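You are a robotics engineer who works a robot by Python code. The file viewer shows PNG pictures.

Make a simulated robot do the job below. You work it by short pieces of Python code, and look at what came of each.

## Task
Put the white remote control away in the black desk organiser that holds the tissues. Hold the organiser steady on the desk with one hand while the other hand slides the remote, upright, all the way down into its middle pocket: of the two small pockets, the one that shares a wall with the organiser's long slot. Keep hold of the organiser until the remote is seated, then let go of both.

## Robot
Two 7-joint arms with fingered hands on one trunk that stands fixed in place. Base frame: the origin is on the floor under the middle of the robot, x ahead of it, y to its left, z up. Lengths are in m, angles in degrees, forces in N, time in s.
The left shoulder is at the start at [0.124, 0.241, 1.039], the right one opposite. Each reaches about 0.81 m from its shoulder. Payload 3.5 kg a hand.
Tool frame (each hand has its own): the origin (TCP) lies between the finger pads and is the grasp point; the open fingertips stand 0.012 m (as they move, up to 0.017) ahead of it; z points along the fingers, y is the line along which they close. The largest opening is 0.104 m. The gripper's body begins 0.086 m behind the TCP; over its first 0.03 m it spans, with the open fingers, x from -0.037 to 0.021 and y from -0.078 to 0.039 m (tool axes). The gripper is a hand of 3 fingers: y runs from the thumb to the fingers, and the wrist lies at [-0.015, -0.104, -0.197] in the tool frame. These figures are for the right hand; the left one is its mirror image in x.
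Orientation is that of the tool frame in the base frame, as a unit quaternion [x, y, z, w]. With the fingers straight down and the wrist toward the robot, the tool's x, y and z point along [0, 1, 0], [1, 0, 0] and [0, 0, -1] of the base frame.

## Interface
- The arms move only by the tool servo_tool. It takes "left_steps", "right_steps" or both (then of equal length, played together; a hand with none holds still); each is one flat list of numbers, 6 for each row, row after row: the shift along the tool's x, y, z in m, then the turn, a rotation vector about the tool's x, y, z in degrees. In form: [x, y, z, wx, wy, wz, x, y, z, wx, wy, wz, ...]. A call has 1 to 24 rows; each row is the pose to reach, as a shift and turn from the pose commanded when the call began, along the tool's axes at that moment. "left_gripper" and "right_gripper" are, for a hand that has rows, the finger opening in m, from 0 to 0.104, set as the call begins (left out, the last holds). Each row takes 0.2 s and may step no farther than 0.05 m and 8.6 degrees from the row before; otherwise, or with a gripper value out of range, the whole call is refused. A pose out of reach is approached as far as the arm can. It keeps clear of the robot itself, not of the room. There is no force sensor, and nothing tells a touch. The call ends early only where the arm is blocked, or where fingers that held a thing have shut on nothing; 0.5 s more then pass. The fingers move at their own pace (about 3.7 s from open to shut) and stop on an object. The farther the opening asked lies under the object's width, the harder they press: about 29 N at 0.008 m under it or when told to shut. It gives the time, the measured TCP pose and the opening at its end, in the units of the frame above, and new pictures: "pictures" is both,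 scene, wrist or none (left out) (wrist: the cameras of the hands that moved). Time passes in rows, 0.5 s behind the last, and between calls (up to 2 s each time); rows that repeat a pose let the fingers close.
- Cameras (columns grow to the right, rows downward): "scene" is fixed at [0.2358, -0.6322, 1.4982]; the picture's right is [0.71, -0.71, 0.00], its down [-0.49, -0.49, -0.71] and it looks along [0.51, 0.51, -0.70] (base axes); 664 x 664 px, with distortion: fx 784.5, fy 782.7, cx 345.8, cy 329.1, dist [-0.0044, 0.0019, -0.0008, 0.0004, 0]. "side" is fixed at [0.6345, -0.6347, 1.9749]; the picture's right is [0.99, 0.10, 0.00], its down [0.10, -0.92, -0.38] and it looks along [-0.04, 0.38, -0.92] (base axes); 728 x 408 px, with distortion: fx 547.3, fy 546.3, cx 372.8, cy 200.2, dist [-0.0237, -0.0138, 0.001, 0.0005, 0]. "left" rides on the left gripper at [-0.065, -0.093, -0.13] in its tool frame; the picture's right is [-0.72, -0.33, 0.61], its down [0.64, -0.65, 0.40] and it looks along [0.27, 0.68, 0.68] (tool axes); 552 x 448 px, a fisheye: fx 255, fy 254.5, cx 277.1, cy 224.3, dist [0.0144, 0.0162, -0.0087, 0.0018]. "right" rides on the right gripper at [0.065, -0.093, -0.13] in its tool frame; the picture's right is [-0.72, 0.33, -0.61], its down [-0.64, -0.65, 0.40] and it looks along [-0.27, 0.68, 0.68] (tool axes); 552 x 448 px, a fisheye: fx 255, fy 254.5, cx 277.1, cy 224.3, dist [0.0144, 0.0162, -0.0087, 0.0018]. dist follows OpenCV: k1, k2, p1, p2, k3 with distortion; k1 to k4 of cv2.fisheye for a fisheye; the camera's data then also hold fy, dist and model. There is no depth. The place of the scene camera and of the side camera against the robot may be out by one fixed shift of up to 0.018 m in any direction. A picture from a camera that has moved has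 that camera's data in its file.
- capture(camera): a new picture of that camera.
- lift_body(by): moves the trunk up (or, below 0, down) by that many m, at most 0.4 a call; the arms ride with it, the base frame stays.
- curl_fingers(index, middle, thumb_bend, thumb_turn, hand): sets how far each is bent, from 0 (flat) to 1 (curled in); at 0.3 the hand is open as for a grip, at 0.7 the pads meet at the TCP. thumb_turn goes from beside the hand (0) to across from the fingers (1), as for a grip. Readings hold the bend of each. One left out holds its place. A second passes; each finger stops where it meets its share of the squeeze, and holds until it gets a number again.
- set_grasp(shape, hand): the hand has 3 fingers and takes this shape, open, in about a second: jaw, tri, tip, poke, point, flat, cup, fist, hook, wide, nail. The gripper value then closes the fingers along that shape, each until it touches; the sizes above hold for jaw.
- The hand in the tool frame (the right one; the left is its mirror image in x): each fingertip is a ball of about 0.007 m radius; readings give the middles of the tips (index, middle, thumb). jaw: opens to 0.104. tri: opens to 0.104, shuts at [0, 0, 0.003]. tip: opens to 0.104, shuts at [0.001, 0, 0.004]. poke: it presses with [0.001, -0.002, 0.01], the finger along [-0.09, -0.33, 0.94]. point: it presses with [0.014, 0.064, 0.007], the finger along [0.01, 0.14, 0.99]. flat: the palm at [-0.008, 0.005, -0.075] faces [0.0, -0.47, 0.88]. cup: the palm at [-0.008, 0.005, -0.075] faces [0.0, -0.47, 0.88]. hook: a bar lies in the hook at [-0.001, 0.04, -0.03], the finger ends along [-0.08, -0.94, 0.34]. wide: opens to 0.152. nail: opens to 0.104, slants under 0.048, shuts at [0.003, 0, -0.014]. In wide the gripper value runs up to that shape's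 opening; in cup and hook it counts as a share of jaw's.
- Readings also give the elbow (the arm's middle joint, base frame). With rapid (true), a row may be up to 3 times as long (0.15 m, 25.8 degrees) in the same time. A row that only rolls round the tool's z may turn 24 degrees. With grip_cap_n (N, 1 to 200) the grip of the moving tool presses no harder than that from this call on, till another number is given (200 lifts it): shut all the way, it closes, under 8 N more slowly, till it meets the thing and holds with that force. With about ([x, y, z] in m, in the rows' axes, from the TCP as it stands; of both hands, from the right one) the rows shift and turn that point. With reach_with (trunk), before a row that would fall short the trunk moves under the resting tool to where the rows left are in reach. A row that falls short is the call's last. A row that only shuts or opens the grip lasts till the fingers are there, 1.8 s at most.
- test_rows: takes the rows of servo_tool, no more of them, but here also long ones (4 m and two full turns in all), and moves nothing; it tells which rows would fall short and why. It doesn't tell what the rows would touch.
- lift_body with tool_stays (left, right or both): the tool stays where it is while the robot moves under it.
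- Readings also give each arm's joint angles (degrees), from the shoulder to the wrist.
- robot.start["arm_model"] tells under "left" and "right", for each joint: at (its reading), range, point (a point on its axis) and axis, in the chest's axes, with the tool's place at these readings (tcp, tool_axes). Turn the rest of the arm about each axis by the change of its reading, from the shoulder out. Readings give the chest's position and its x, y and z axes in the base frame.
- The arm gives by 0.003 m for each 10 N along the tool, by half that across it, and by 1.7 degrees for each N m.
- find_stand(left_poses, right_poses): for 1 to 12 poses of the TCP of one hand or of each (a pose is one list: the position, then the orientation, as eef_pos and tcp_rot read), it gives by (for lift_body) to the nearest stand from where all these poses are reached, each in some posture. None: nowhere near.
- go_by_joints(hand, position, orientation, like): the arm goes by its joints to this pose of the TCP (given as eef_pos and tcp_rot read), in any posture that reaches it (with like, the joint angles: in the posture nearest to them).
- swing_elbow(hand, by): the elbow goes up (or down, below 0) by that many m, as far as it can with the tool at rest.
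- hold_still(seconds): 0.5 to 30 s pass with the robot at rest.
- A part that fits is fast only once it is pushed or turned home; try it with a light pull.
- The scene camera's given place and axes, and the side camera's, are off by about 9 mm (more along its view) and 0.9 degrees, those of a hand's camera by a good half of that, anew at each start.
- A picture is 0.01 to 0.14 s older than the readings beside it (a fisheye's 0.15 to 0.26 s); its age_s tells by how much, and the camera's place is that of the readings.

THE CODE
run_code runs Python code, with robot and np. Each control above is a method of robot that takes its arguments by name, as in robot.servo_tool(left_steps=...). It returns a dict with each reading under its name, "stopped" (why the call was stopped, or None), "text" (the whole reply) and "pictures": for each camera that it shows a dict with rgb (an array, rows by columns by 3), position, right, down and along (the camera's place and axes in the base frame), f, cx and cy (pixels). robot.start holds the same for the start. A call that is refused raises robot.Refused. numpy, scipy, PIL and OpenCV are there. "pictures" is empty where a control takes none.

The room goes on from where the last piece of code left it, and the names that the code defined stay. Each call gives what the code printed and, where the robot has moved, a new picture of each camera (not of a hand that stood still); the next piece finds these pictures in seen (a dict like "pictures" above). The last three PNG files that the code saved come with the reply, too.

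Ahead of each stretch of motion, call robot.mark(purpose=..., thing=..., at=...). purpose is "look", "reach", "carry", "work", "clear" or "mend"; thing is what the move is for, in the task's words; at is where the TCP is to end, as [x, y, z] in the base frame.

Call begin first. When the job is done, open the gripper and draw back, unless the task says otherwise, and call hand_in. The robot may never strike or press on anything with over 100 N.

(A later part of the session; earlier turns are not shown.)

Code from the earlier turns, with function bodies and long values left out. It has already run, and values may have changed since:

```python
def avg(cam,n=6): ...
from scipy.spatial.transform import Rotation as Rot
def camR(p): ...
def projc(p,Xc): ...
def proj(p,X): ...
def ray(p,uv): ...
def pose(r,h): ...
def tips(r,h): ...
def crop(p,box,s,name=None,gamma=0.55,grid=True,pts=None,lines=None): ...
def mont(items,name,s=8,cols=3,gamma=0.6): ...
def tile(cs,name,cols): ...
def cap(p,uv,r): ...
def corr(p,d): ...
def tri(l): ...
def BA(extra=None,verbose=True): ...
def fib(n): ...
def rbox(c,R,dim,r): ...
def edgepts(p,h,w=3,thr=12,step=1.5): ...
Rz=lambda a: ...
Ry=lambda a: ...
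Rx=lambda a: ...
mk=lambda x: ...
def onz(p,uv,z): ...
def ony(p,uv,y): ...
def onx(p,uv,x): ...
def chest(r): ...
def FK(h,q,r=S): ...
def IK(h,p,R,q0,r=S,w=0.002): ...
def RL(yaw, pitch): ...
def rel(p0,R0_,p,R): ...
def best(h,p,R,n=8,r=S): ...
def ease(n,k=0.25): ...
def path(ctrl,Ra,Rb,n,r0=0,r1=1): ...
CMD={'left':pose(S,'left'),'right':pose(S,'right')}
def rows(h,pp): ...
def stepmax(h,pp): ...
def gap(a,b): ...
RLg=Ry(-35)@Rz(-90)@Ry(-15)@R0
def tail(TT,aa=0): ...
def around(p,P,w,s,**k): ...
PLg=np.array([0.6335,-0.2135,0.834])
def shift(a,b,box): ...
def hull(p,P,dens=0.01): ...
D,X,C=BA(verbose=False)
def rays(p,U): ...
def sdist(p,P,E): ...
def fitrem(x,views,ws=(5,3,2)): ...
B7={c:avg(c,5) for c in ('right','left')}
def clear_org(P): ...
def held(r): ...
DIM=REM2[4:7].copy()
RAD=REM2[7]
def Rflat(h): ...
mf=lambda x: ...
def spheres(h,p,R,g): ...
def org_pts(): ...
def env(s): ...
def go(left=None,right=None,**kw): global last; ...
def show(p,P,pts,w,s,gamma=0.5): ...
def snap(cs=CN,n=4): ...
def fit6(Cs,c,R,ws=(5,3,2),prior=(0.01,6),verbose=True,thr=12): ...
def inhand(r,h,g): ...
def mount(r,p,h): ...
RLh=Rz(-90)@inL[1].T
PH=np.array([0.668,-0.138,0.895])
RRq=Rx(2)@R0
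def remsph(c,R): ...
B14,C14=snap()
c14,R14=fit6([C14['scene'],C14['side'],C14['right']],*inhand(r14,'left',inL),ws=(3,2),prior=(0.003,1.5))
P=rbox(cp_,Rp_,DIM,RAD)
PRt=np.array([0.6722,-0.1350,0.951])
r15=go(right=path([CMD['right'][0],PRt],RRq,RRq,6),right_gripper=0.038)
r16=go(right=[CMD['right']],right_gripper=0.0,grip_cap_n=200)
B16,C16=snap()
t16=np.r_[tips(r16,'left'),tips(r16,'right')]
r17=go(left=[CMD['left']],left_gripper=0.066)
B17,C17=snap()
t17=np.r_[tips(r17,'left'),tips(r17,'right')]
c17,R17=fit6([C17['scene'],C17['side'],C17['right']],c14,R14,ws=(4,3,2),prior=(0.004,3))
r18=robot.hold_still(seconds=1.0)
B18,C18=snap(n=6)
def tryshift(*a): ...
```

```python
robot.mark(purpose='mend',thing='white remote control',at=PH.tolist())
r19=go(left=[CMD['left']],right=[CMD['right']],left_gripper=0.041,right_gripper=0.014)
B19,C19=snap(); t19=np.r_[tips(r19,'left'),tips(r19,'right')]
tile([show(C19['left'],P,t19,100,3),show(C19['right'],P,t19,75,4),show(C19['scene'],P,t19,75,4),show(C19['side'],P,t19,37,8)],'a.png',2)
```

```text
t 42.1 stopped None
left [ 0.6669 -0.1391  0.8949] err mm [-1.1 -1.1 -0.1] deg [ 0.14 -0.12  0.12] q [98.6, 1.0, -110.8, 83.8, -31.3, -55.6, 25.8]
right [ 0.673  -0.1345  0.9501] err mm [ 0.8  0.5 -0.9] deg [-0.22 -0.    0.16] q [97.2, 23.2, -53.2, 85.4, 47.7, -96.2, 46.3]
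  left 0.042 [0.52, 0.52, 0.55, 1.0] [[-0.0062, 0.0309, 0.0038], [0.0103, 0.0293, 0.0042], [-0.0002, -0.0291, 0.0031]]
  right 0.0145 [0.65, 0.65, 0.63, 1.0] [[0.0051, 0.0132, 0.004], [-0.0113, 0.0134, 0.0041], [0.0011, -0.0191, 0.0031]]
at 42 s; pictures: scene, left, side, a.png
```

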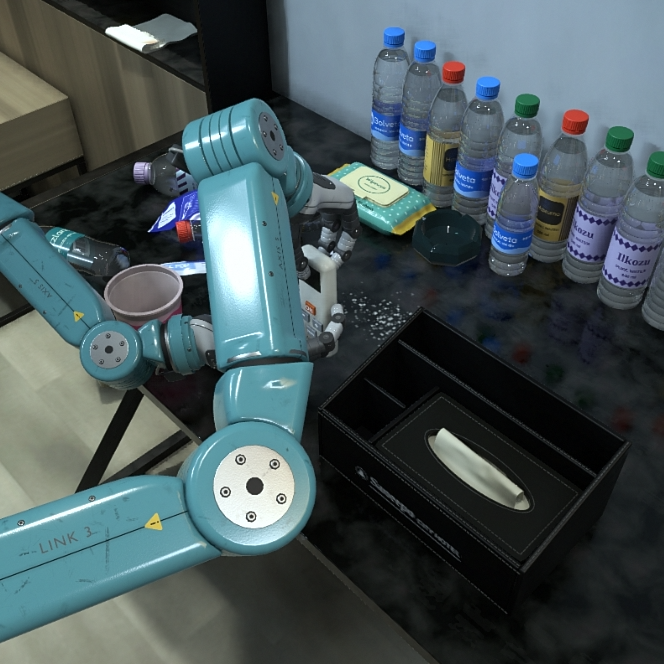

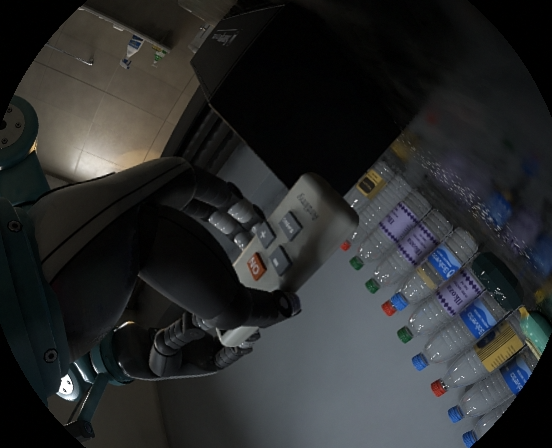

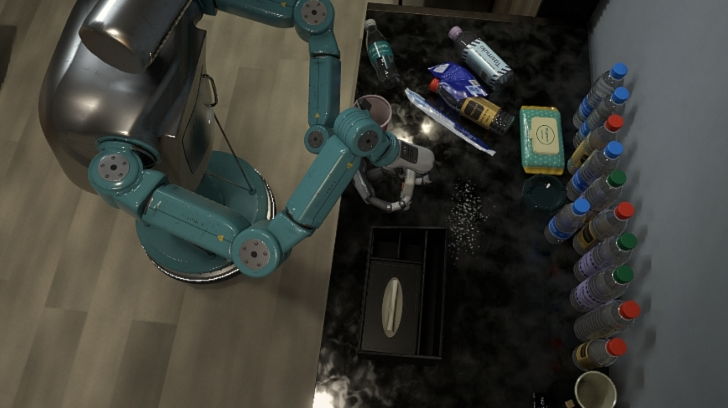

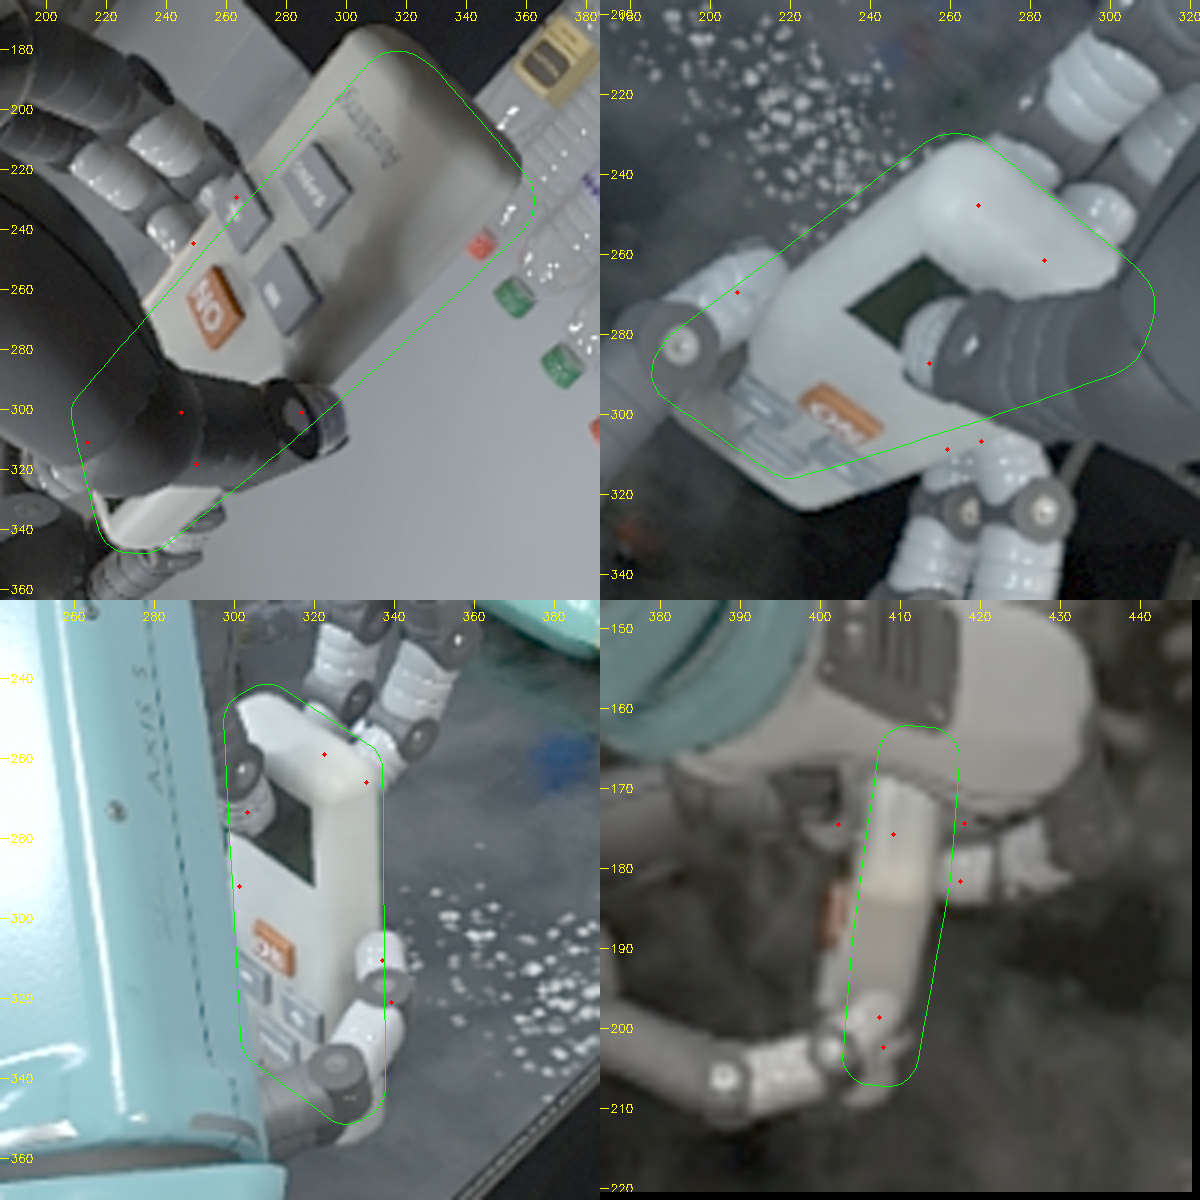

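```python
tile([crop(B['right'],(225,220,320,305),6,gamma=0.7) for B in(B7,B16,B17,B18,B19)],'a.png',3)
tile([crop(B['scene'],(290,235,355,300),9,gamma=0.8) for B in(B14,B16,B17,B18,B19)],'b.png',3)
tile([crop(B['side'],(390,162,440,215),10,gamma=0.8) for B in(B14,B16,B17,B18,B19)],'c.png',3)
```

```text
at 42 s; pictures: a.png, b.png, c.png
```

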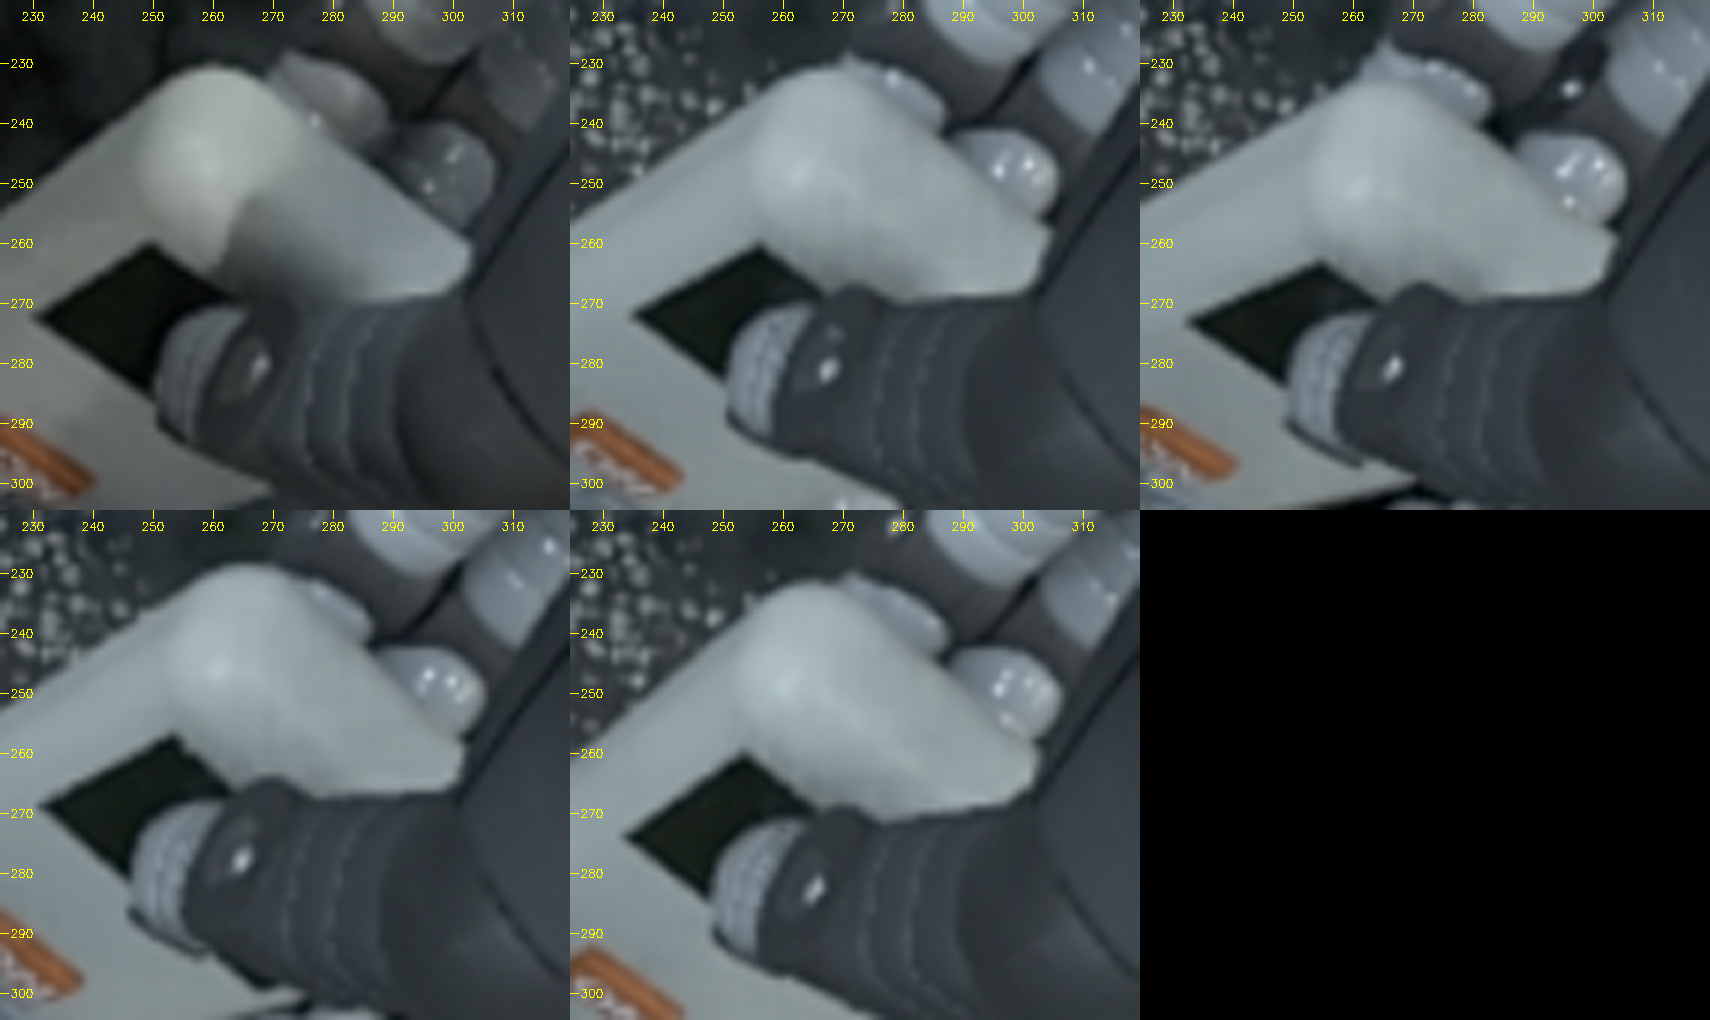

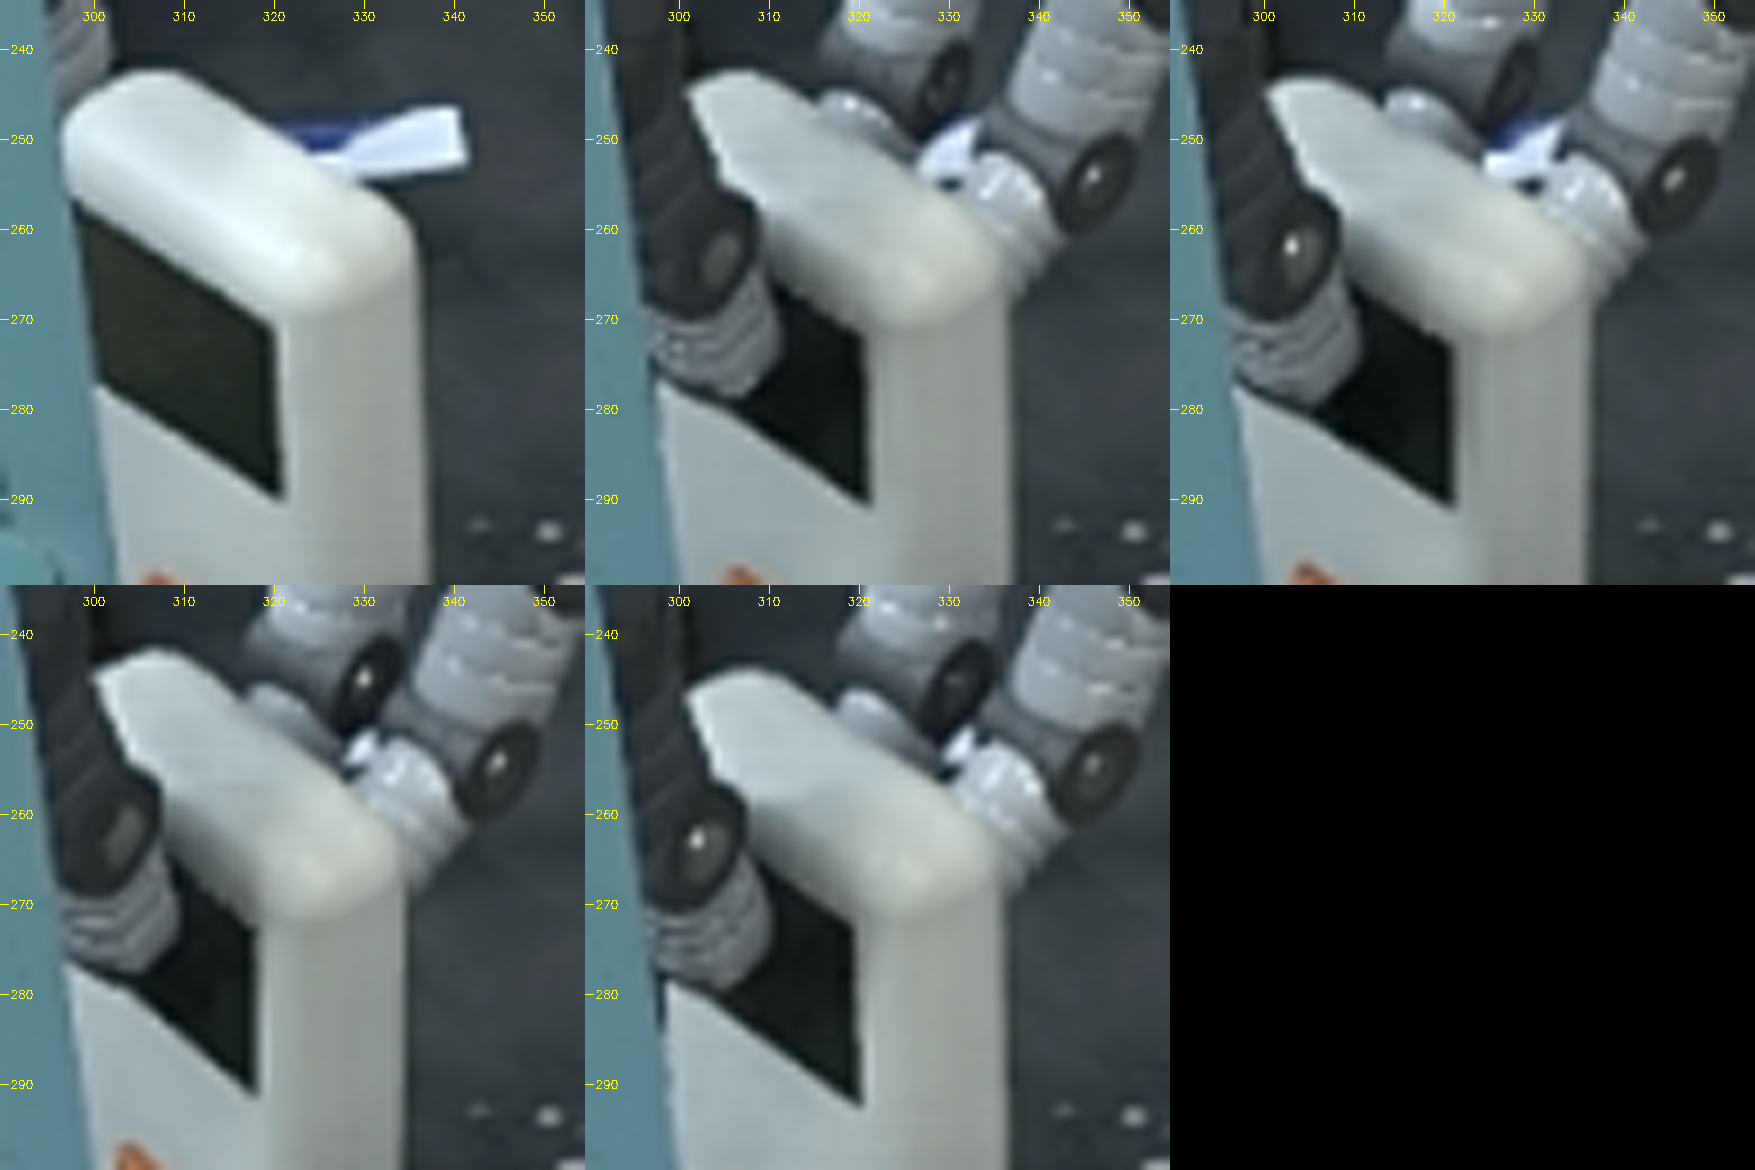

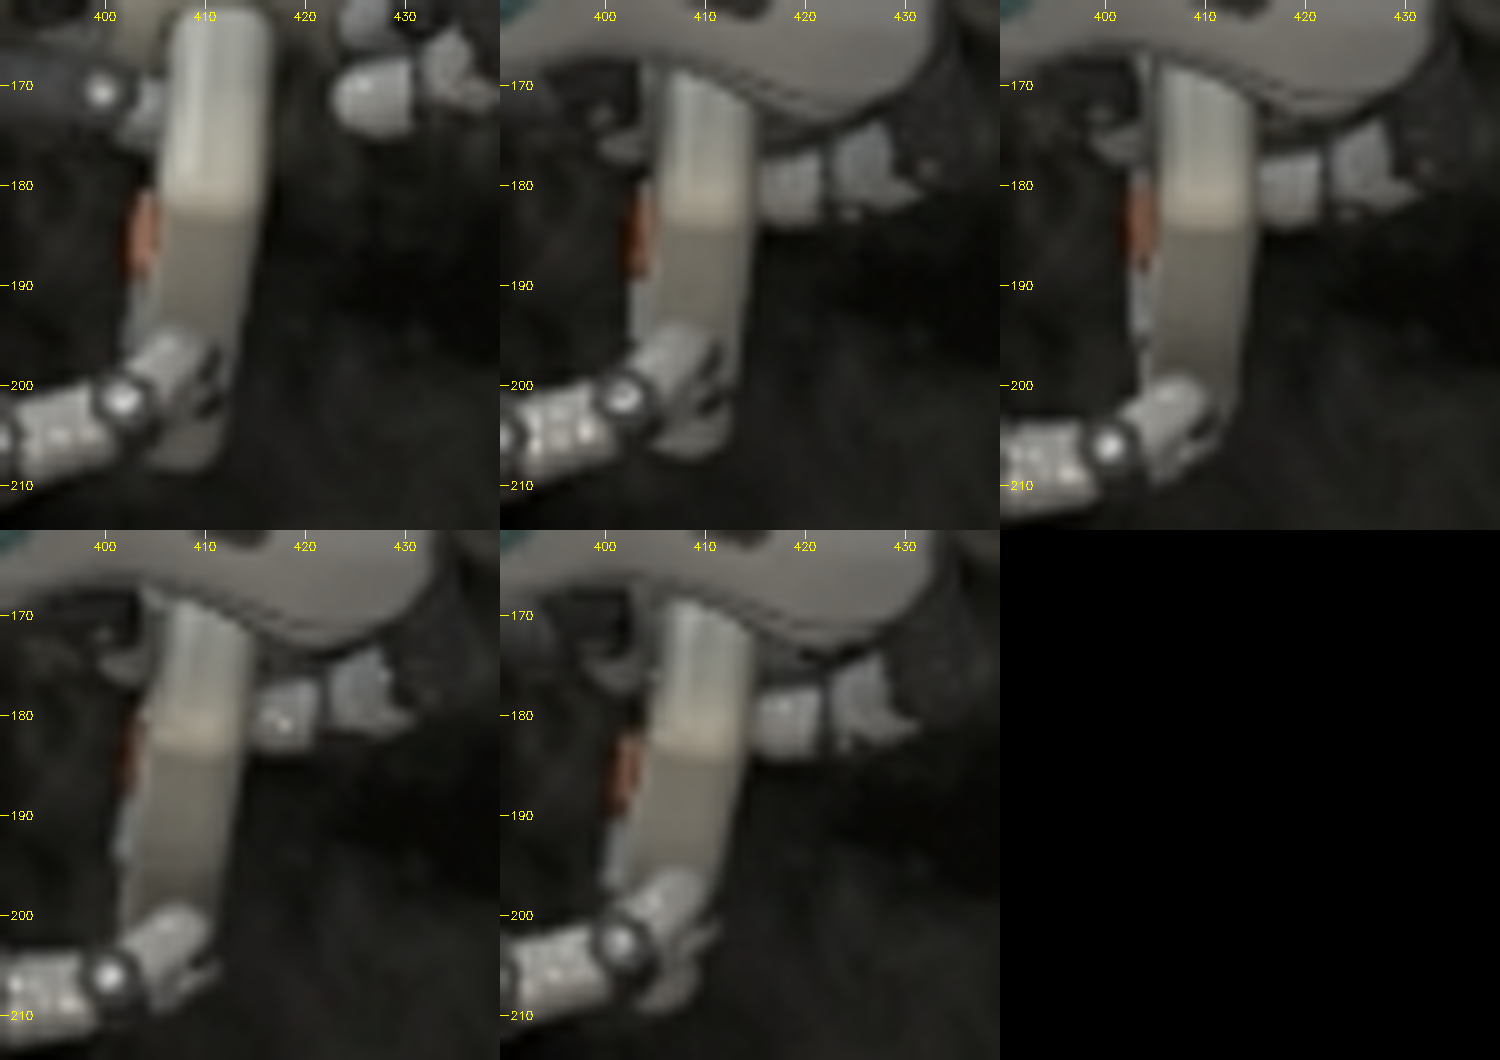

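```python
robot.mark(purpose='mend',thing='white remote control',at=PH.tolist())
r20=go(left=[CMD['left']],left_gripper=0.066)
B20,C20=snap(); t20=np.r_[tips(r20,'left'),tips(r20,'right')]
tile([crop(B['right'],(175,220,320,335),5,gamma=0.7) for B in(B19,B20)]+[crop(B['scene'],(280,235,360,355),5,gamma=0.8) for B in(B19,B20)],'a.png',2)
```

```text
t 43.6 stopped None
left [ 0.6672 -0.1388  0.895 ] err mm [-0.8 -0.8  0. ] deg [ 0.14 -0.12  0.12] q [98.7, 1.0, -110.7, 83.8, -31.3, -55.6, 25.8]
  left 0.0671 [0.44, 0.45, 0.44, 0.99] [[-0.0053, 0.04, 0.0047], [0.0115, 0.0401, 0.0039], [-0.0002, -0.0407, 0.0031]]
  right 0.016 [0.64, 0.65, 0.62, 1.0] [[0.006, 0.0136, 0.0035], [-0.0113, 0.0134, 0.0041], [0.0013, -0.0179, 0.0034]]
at 44 s; pictures: scene, left, side, a.png
```

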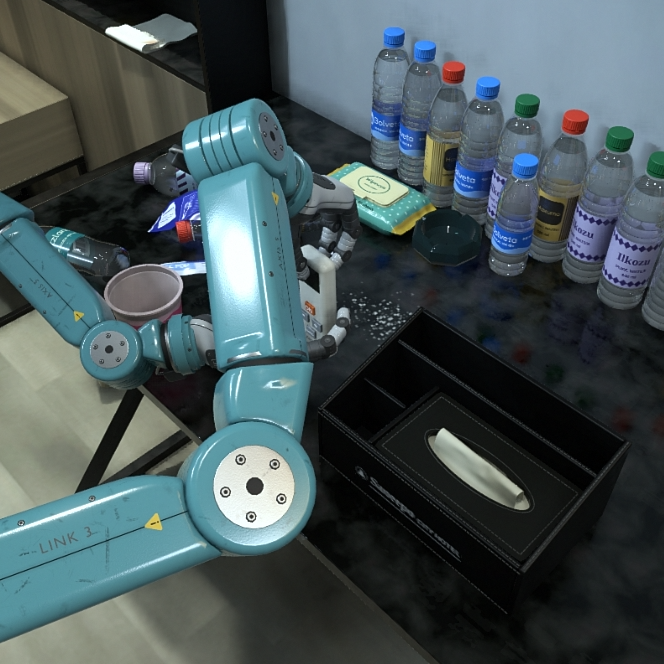

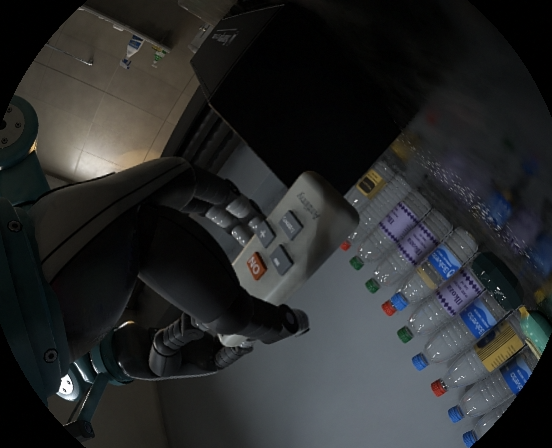

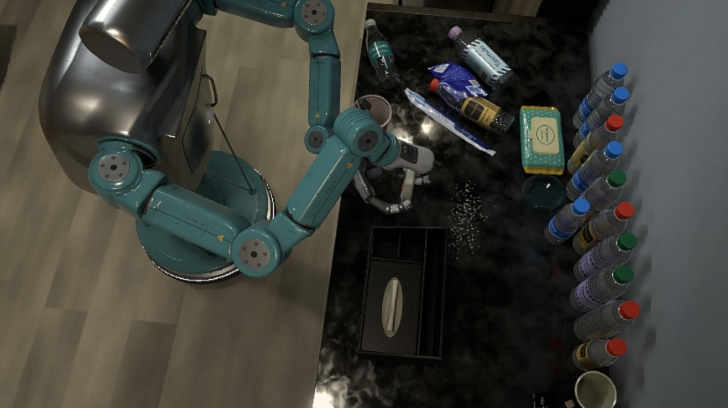

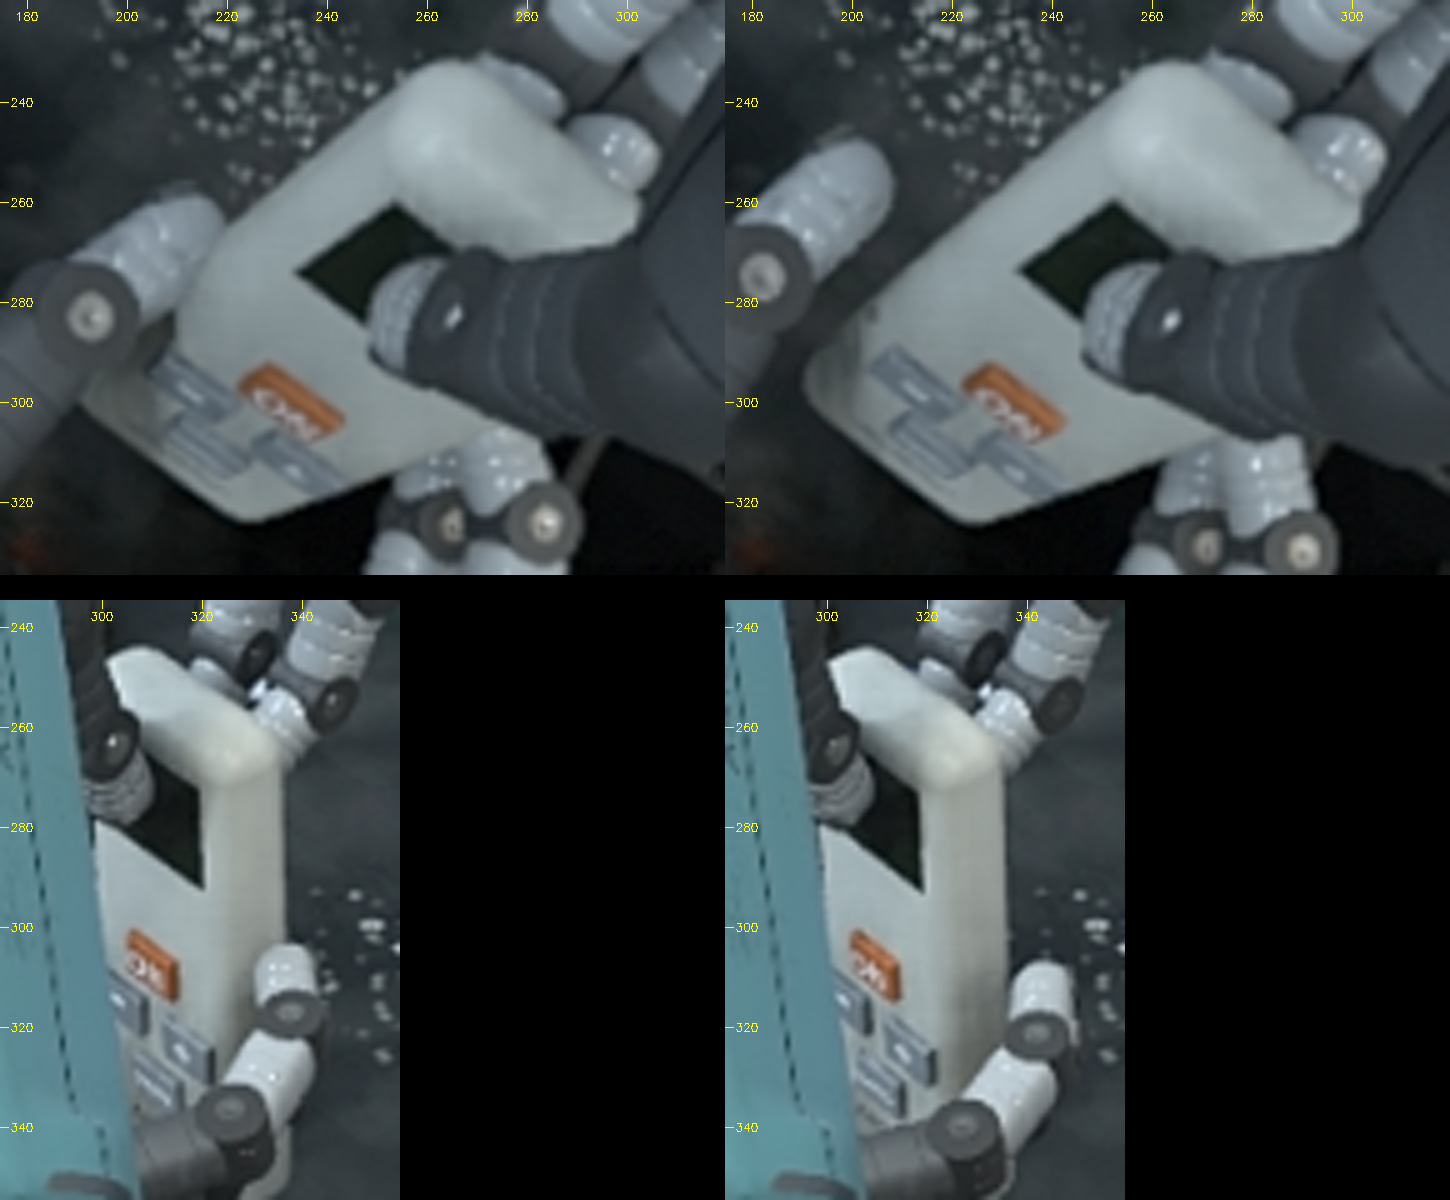

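```python
r21=robot.hold_still(seconds=1.0); print(r21['right_finger_gap'],r21['right_fingertips'],r21['right_bend'])
B21,C21=snap(n=6); t21=np.r_[tips(r21,'left'),tips(r21,'right')]
print(tryshift(B20['left'],B21['left'],(270,205,310,280)),tryshift(B20['right'],B21['right'],(205,262,245,315)),tryshift(B20['scene'],B21['scene'],(303,280,335,330)))
c21,R21=fit6([C21['scene'],C21['side'],C21['right']],c14+[-.003,-.003,-.001],Rz(-2)@Rx(-2)@Ry(2)@R14,ws=(4,3,2),prior=(0.006,5)); print(c21,np.degrees(Rot.from_matrix(R21@Rz(90)).as_rotvec()),'top',c21+R21[:,2]*DIM[2]/2,'bottom',c21-R21[:,2]*DIM[2]/2)
P=rbox(c21,R21,DIM,RAD); print((t21-c21)@R21)
tile([show(C21['left'],P,t21,100,3),show(C21['right'],P,t21,75,4),show(C21['scene'],P,t21,75,4),show(C21['side'],P,t21,37,8)],'a.png',2)
```

```text
0.0164 [[0.006, 0.0136, 0.0035], [-0.0113, 0.0134, 0.0041], [0.0025, -0.0178, 0.0028]] [0.64, 0.65, 0.62, 1.0]
(array([3.07, 3.48], dtype=float32), 0.817) (array([-1.15, -1.97], dtype=float32), 0.967) (array([-0.58, -0.57], dtype=float32), 0.995)
fit d mm/deg [-0.11  2.08  0.04  2.1  -2.55  0.5 ] n [106, 51, 123] med 0.28
[ 0.6693 -0.138   0.9   ] [-1.4267 -1.0914 -4.7397] top [ 0.6681 -0.1362  0.9688] bottom [ 0.6706 -0.1397  0.8313]
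[[ 0.0402  0.0069 -0.0112]
 [ 0.0412  0.0039  0.0053]
 [-0.0397 -0.003  -0.0032]
 [-0.0098  0.0172  0.0465]
 [ 0.0074  0.0185  0.0449]
 [-0.0036 -0.0137  0.0475]]
at 45 s; pictures: scene, side, a.png
```

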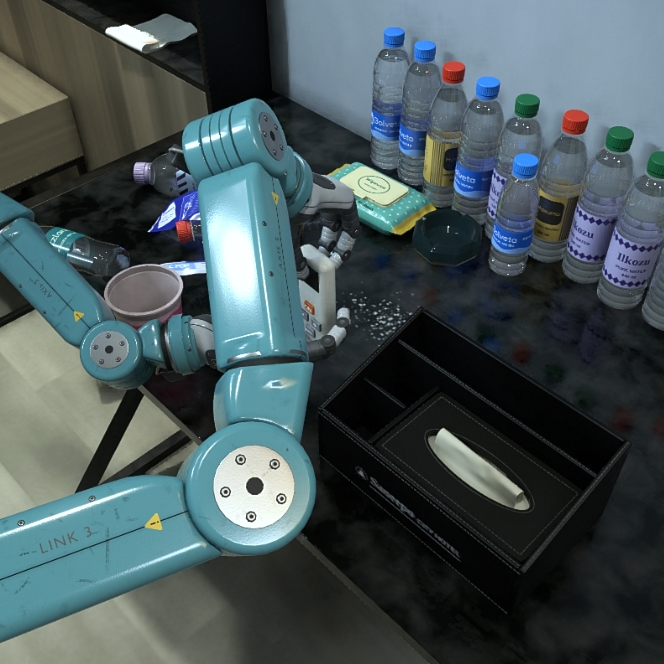

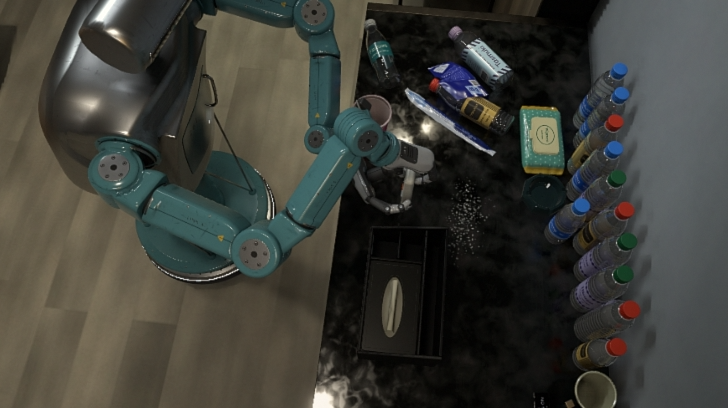

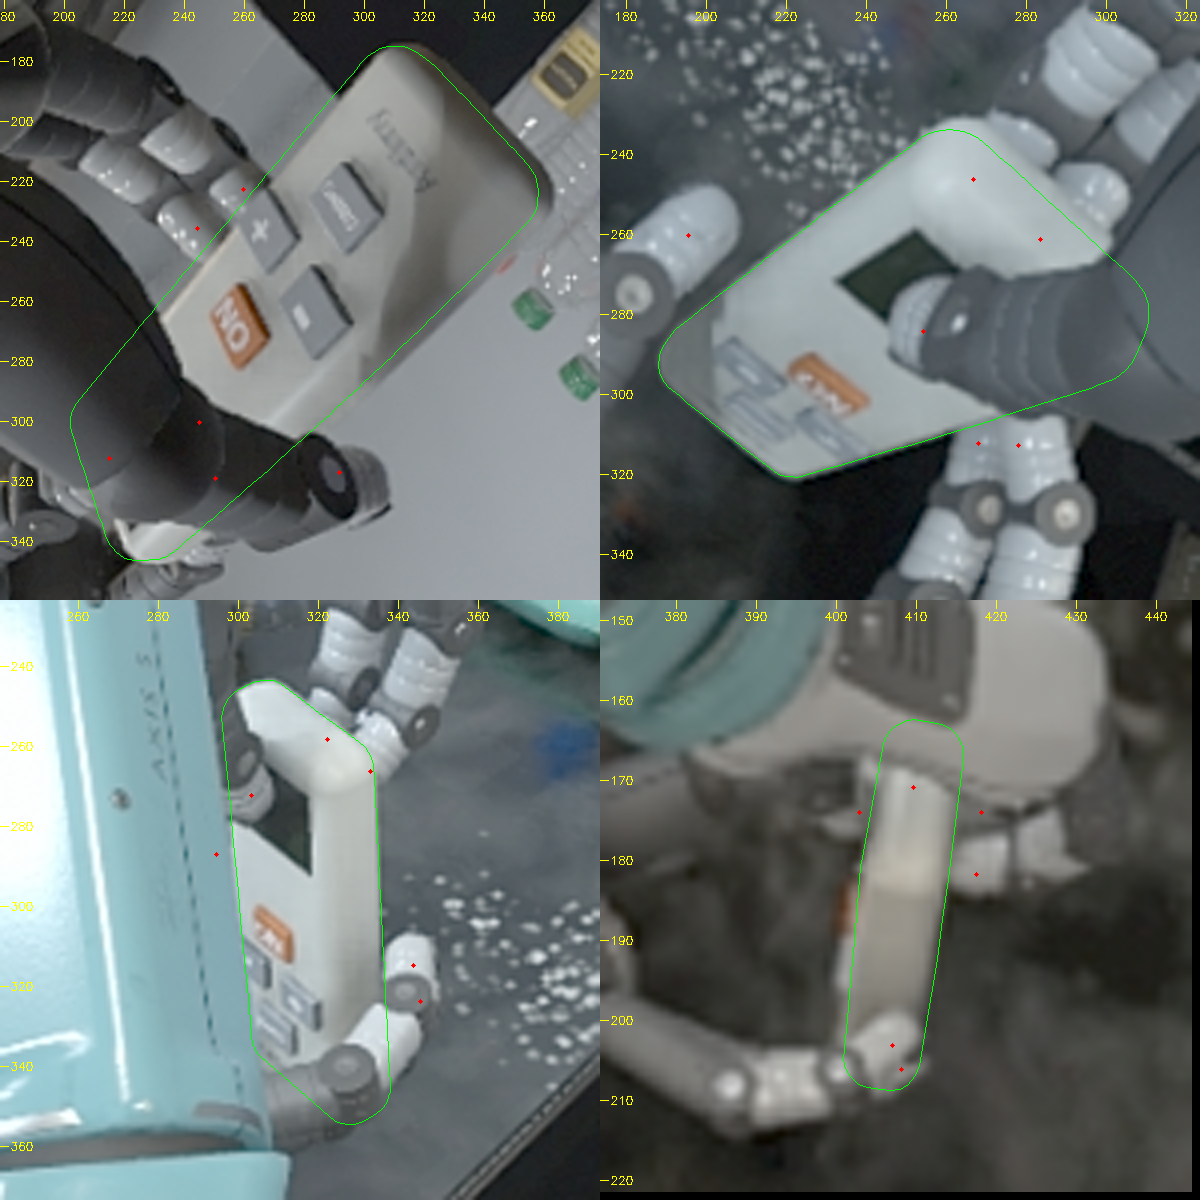

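```python
def onbtn(p,box):
    x0,y0,x1,y1=box; c=p['rgb'][y0:y1,x0:x1]; w=np.clip((c[...,0]-c[...,2])/(c.sum(2)+1)-0.08,0,0.1); Y,X_=np.mgrid[y0:y1,x0:x1]; return np.array([(w*X_).sum(),(w*Y).sum()])/w.sum()
def stat(B): return onbtn(B['right'],(200,270,260,325)).round(1),onbtn(B['left'],(230,235,290,305)).round(1),onbtn(B['scene'],(295,285,325,325)).round(1),tryshift(B19['right'],B['right'],(228,252,258,278))[0],tryshift(B19['right'],B['right'],(252,274,285,298))[0]
for B in(B16,B17,B18,B19,B20,B21): print(stat(B))
hist=[]
for k in range(3):
    r22=robot.hold_still(seconds=0.5); B22,C22=snap(); hist.append(B22); print(r22['time_s'],stat(B22),r22['right_finger_gap'],r22['right_fingertips'])
    f=np.array(r22['right_fingertips'])
    if f[2,0]>0.0045 or abs(f[0,1]-f[1,1])>0.0025: break
tile([crop(B['right'],(175,220,320,335),4,gamma=0.7) for B in[B20,B21]+hist],'a.png',3)
```

```text
(array([233. , 295.2]), array([260.7, 273.8]), array([311.2, 303.8]), array([ 1.68, -0.97], dtype=float32), array([ 2.34, -1.58], dtype=float32))
(array([230.1, 293.1]), array([261.3, 275.4]), array([309.7, 303.5]), array([-0.91,  1.39], dtype=float32), array([ 1.27, -1.44], dtype=float32))
(array([228.2, 292.8]), array([261.3, 275.1]), array([308.2, 303.4]), array([-1.68, -3.78], dtype=float32), array([-0.71, -4.68], dtype=float32))
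(array([233.2, 299. ]), array([257.7, 270. ]), array([311. , 307.1]), array([0., 0.], dtype=float32), array([-0.,  0.], dtype=float32))
(array([232.9, 299.1]), array([255.9, 268.4]), array([310.5, 307.3]), array([-0.82, -0.24], dtype=float32), array([-1.75,  0.99], dtype=float32))
(array([231.1, 296.9]), array([258.4, 270.2]), array([309.7, 306.4]), array([-1.57, -1.45], dtype=float32), array([-2.03, -0.59], dtype=float32))
45.1 (array([231.7, 299.2]), array([255.8, 268.9]), array([309.5, 307.3]), array([-1.06, -1.95], dtype=float32), array([-1.53, -1.82], dtype=float32)) 0.0137 [[0.0062, 0.0148, 0.0049], [-0.0113, 0.0134, 0.0041], [0.0025, -0.0178, 0.0028]]
45.6 (array([231. , 297.1]), array([258.3, 269.8]), array([310.2, 306.7]), array([-1.45, -1.06], dtype=float32), array([-2.14,  0.06], dtype=float32)) 0.0159 [[0.0055, 0.0136, 0.0042], [-0.0108, 0.0145, 0.0044], [0.0018, -0.0191, 0.0026]]
46.1 (array([231.4, 297.1]), array([258. , 270.5]), array([310.3, 306.5]), array([-1.21, -1.14], dtype=float32), array([-1.51, -0.71], dtype=float32)) 0.0152 [[0.0055, 0.0136, 0.0042], [-0.011, 0.0132, 0.0043], [0.0025, -0.0176, 0.0031]]
at 46 s; pictures: scene, side, a.png
```

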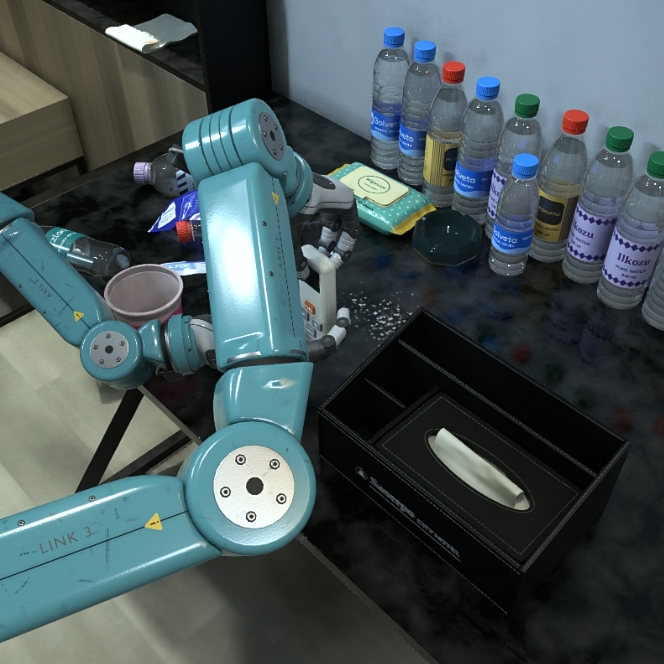

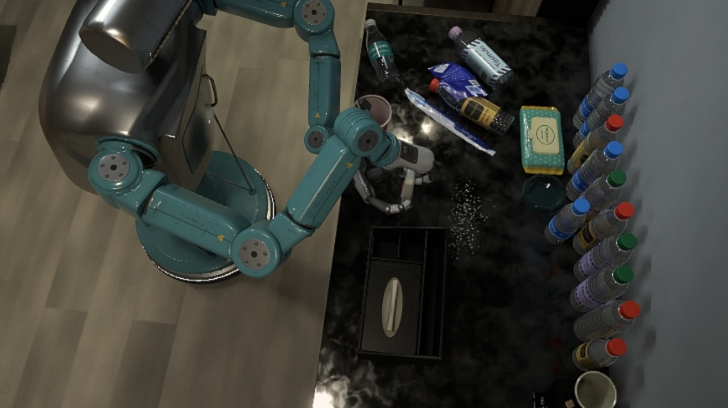

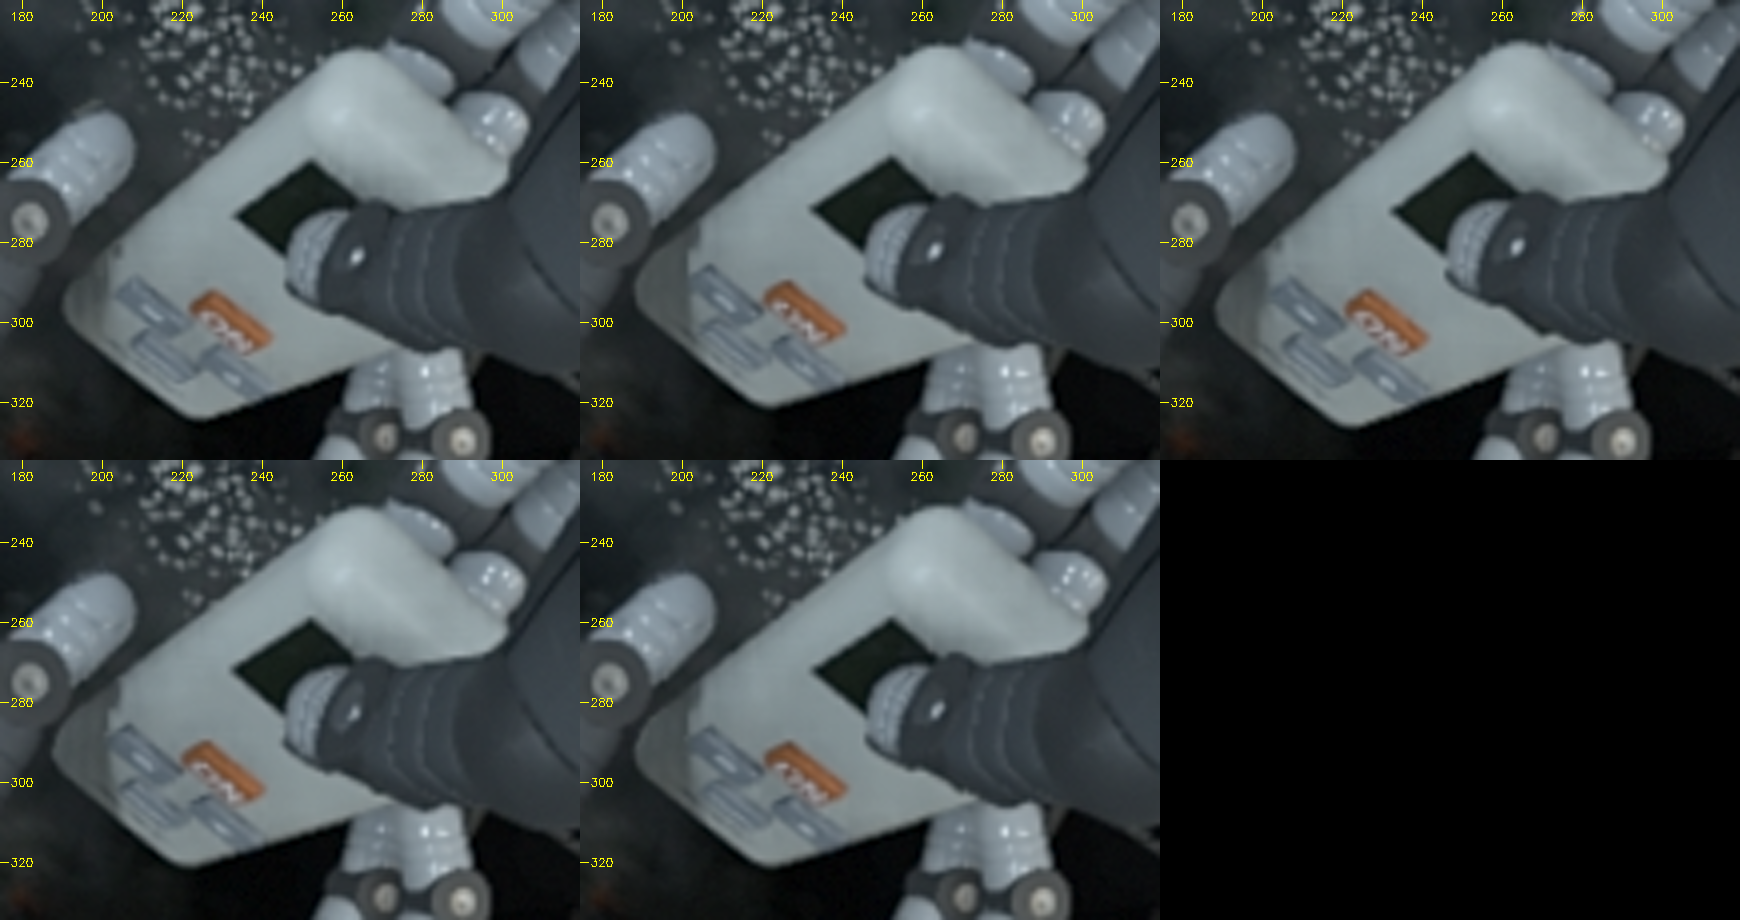

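```python
fits=[]
for B in [B20,B21]+hist:
    c_,R_=fit6([corr(B[k],D[k]) for k in('scene','side','right')],c21+[-.001,-.001,0],R21,ws=(4,3,2),prior=(0.006,5),verbose=False); fits.append((c_,R_))
    print(c_,np.degrees(Rot.from_matrix(R_@Rz(90)).as_rotvec()).round(1),'bottom',c_-R_[:,2]*DIM[2]/2)
cm=np.mean([f[0] for f in fits],0); Rm=Rot.from_matrix([f[1] for f in fits]).mean().as_matrix()
pc,Rc=CMD['right']; inR=(Rc.T@(cm-pc),Rc.T@Rm)   # relative to the commanded pose
RRi=Rz(-90)@inR[1].T; print(np.degrees(Rot.from_matrix(RRi@Rc.T).as_rotvec()))
POC=np.array([0.6845,-0.2495])
PRo=np.r_[POC,0.892+DIM[2]/2]-RRi@inR[0]; print(PRo)
n=19
PLg2=PLg+[0,0,0.0005]
ppl=path([PH,PH+[-0.075,0.002,0],(0.60,-0.16,0.905),(0.605,-0.22,0.92),PLg2+[-0.014,0,0.055],PLg2],RLh,RLg,n,0.17,0.82)
ppr=path([pc,pc+[0.004,0,0.05],pc+[0.015,-0.005,0.075],PRo+[0,0.04,0.006],PRo],Rc,RRi,n-3,0.1,0.9); ppr=[CMD['right']]*3+ppr
print(stepmax('left',ppl),stepmax('right',ppr))
for i,(a,b) in enumerate(zip(ppl,ppr)):
    g=0.066 if i<5 else max(.024,.066-.0056*(i-4))
    s=spheres('left',*a,g); sr=spheres('right',*b,.016); rm=remsph(b[0]+b[1]@inR[0],b[1]@inR[1]); print(a[0].round(3),b[0].round(3),round(g,3),env(s),env(rm)[0],gap(s,sr)[0],gap(rm,s)[0])
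print(robot.test_rows(left_steps=rows('left',ppl+[ppl[-1]]),right_steps=rows('right',ppr+[(PRo-[0,0,0.138],RRi)]))['text'])
```

```text
[ 0.6683 -0.1401  0.9005] [-3.1 -0.5 -4.2] bottom [ 0.6688 -0.1438  0.8318]
[ 0.6693 -0.138   0.9   ] [-1.4 -1.1 -4.7] bottom [ 0.6706 -0.1397  0.8313]
[ 0.6676 -0.1396  0.8997] [-2.9  1.  -5.8] bottom [ 0.6663 -0.143   0.831 ]
[ 0.6695 -0.1381  0.8992] [-1.1 -1.1 -4.6] bottom [ 0.6707 -0.1395  0.8305]
[ 0.6695 -0.1382  0.8995] [-1.4 -1.1 -4.1] bottom [ 0.6708 -0.14    0.8308]
[1.9925 0.5655 4.6936]
[ 0.6881 -0.2472  1.0121]
(np.float64(0.012), np.float64(6.5)) (np.float64(0.012), np.float64(0.5))
[ 0.666 -0.138  0.895] [ 0.672 -0.135  0.951] 0.066 (0.034, 0.054, 0.04) 0.045 0.042 0.008
[ 0.661 -0.138  0.895] [ 0.672 -0.135  0.951] 0.066 (0.035, 0.057, 0.04) 0.045 0.044 0.009
[ 0.652 -0.138  0.895] [ 0.672 -0.135  0.951] 0.066 (0.036, 0.061, 0.04) 0.045 0.046 0.008
[ 0.641 -0.139  0.896] [ 0.672 -0.135  0.953] 0.066 (0.038, 0.065, 0.041) 0.045 0.049 0.013
[ 0.63  -0.142  0.897] [ 0.673 -0.135  0.96 ] 0.066 (0.041, 0.071, 0.049) 0.045 0.057 0.022
[ 0.62  -0.146  0.898] [ 0.674 -0.136  0.97 ] 0.06 (0.046, 0.079, 0.064) 0.044 0.066 0.031
[ 0.612 -0.154  0.9  ] [ 0.676 -0.137  0.982] 0.055 (0.048, 0.089, 0.079) 0.043 0.076 0.039
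[ 0.607 -0.165  0.903] [ 0.678 -0.141  0.993] 0.049 (0.05, 0.101, 0.094) 0.042 0.087 0.044
[ 0.606 -0.177  0.904] [ 0.681 -0.147  1.003] 0.044 (0.05, 0.112, 0.109) 0.04 0.097 0.047
[ 0.607 -0.188  0.903] [ 0.683 -0.157  1.01 ] 0.038 (0.049, 0.121, 0.122) 0.037 0.105 0.048
[ 0.61  -0.199  0.899] [ 0.685 -0.168  1.014] 0.032 (0.046, 0.128, 0.131) 0.034 0.106 0.047
[ 0.614 -0.206  0.891] [ 0.686 -0.18   1.016] 0.027 (0.039, 0.13, 0.128) 0.032 0.098 0.045
[ 0.619 -0.211  0.882] [ 0.687 -0.192  1.017] 0.024 (0.028, 0.128, 0.118) 0.033 0.091 0.04
[ 0.623 -0.213  0.871] [ 0.687 -0.204  1.017] 0.024 (0.017, 0.124, 0.107) 0.032 0.084 0.038
[ 0.626 -0.213  0.86 ] [ 0.688 -0.217  1.016] 0.024 (0.01, 0.119, 0.095) 0.031 0.085 0.04
[ 0.629 -0.214  0.85 ] [ 0.688 -0.228  1.015] 0.024 (0.009, 0.114, 0.085) 0.03 0.091 0.042
[ 0.632 -0.214  0.842] [ 0.688 -0.238  1.013] 0.024 (0.009, 0.11, 0.077) 0.028 0.097 0.043
[ 0.633 -0.214  0.836] [ 0.688 -0.245  1.012] 0.024 (0.009, 0.107, 0.072) 0.028 0.101 0.044
[ 0.634 -0.214  0.834] [ 0.688 -0.247  1.012] 0.024 (0.008, 0.105, 0.07) 0.028 0.102 0.045
every row is in reach
left fingertips at the last pose, as now bent (base frame): [[0.626, -0.253, 0.836], [0.639, -0.253, 0.846], [0.642, -0.174, 0.823]]
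right fingertips at the last pose, as now bent (base frame): [[0.702, -0.24, 0.871], [0.702, -0.257, 0.87], [0.67, -0.247, 0.872]]
at 46 s; pictures: scene, side
```

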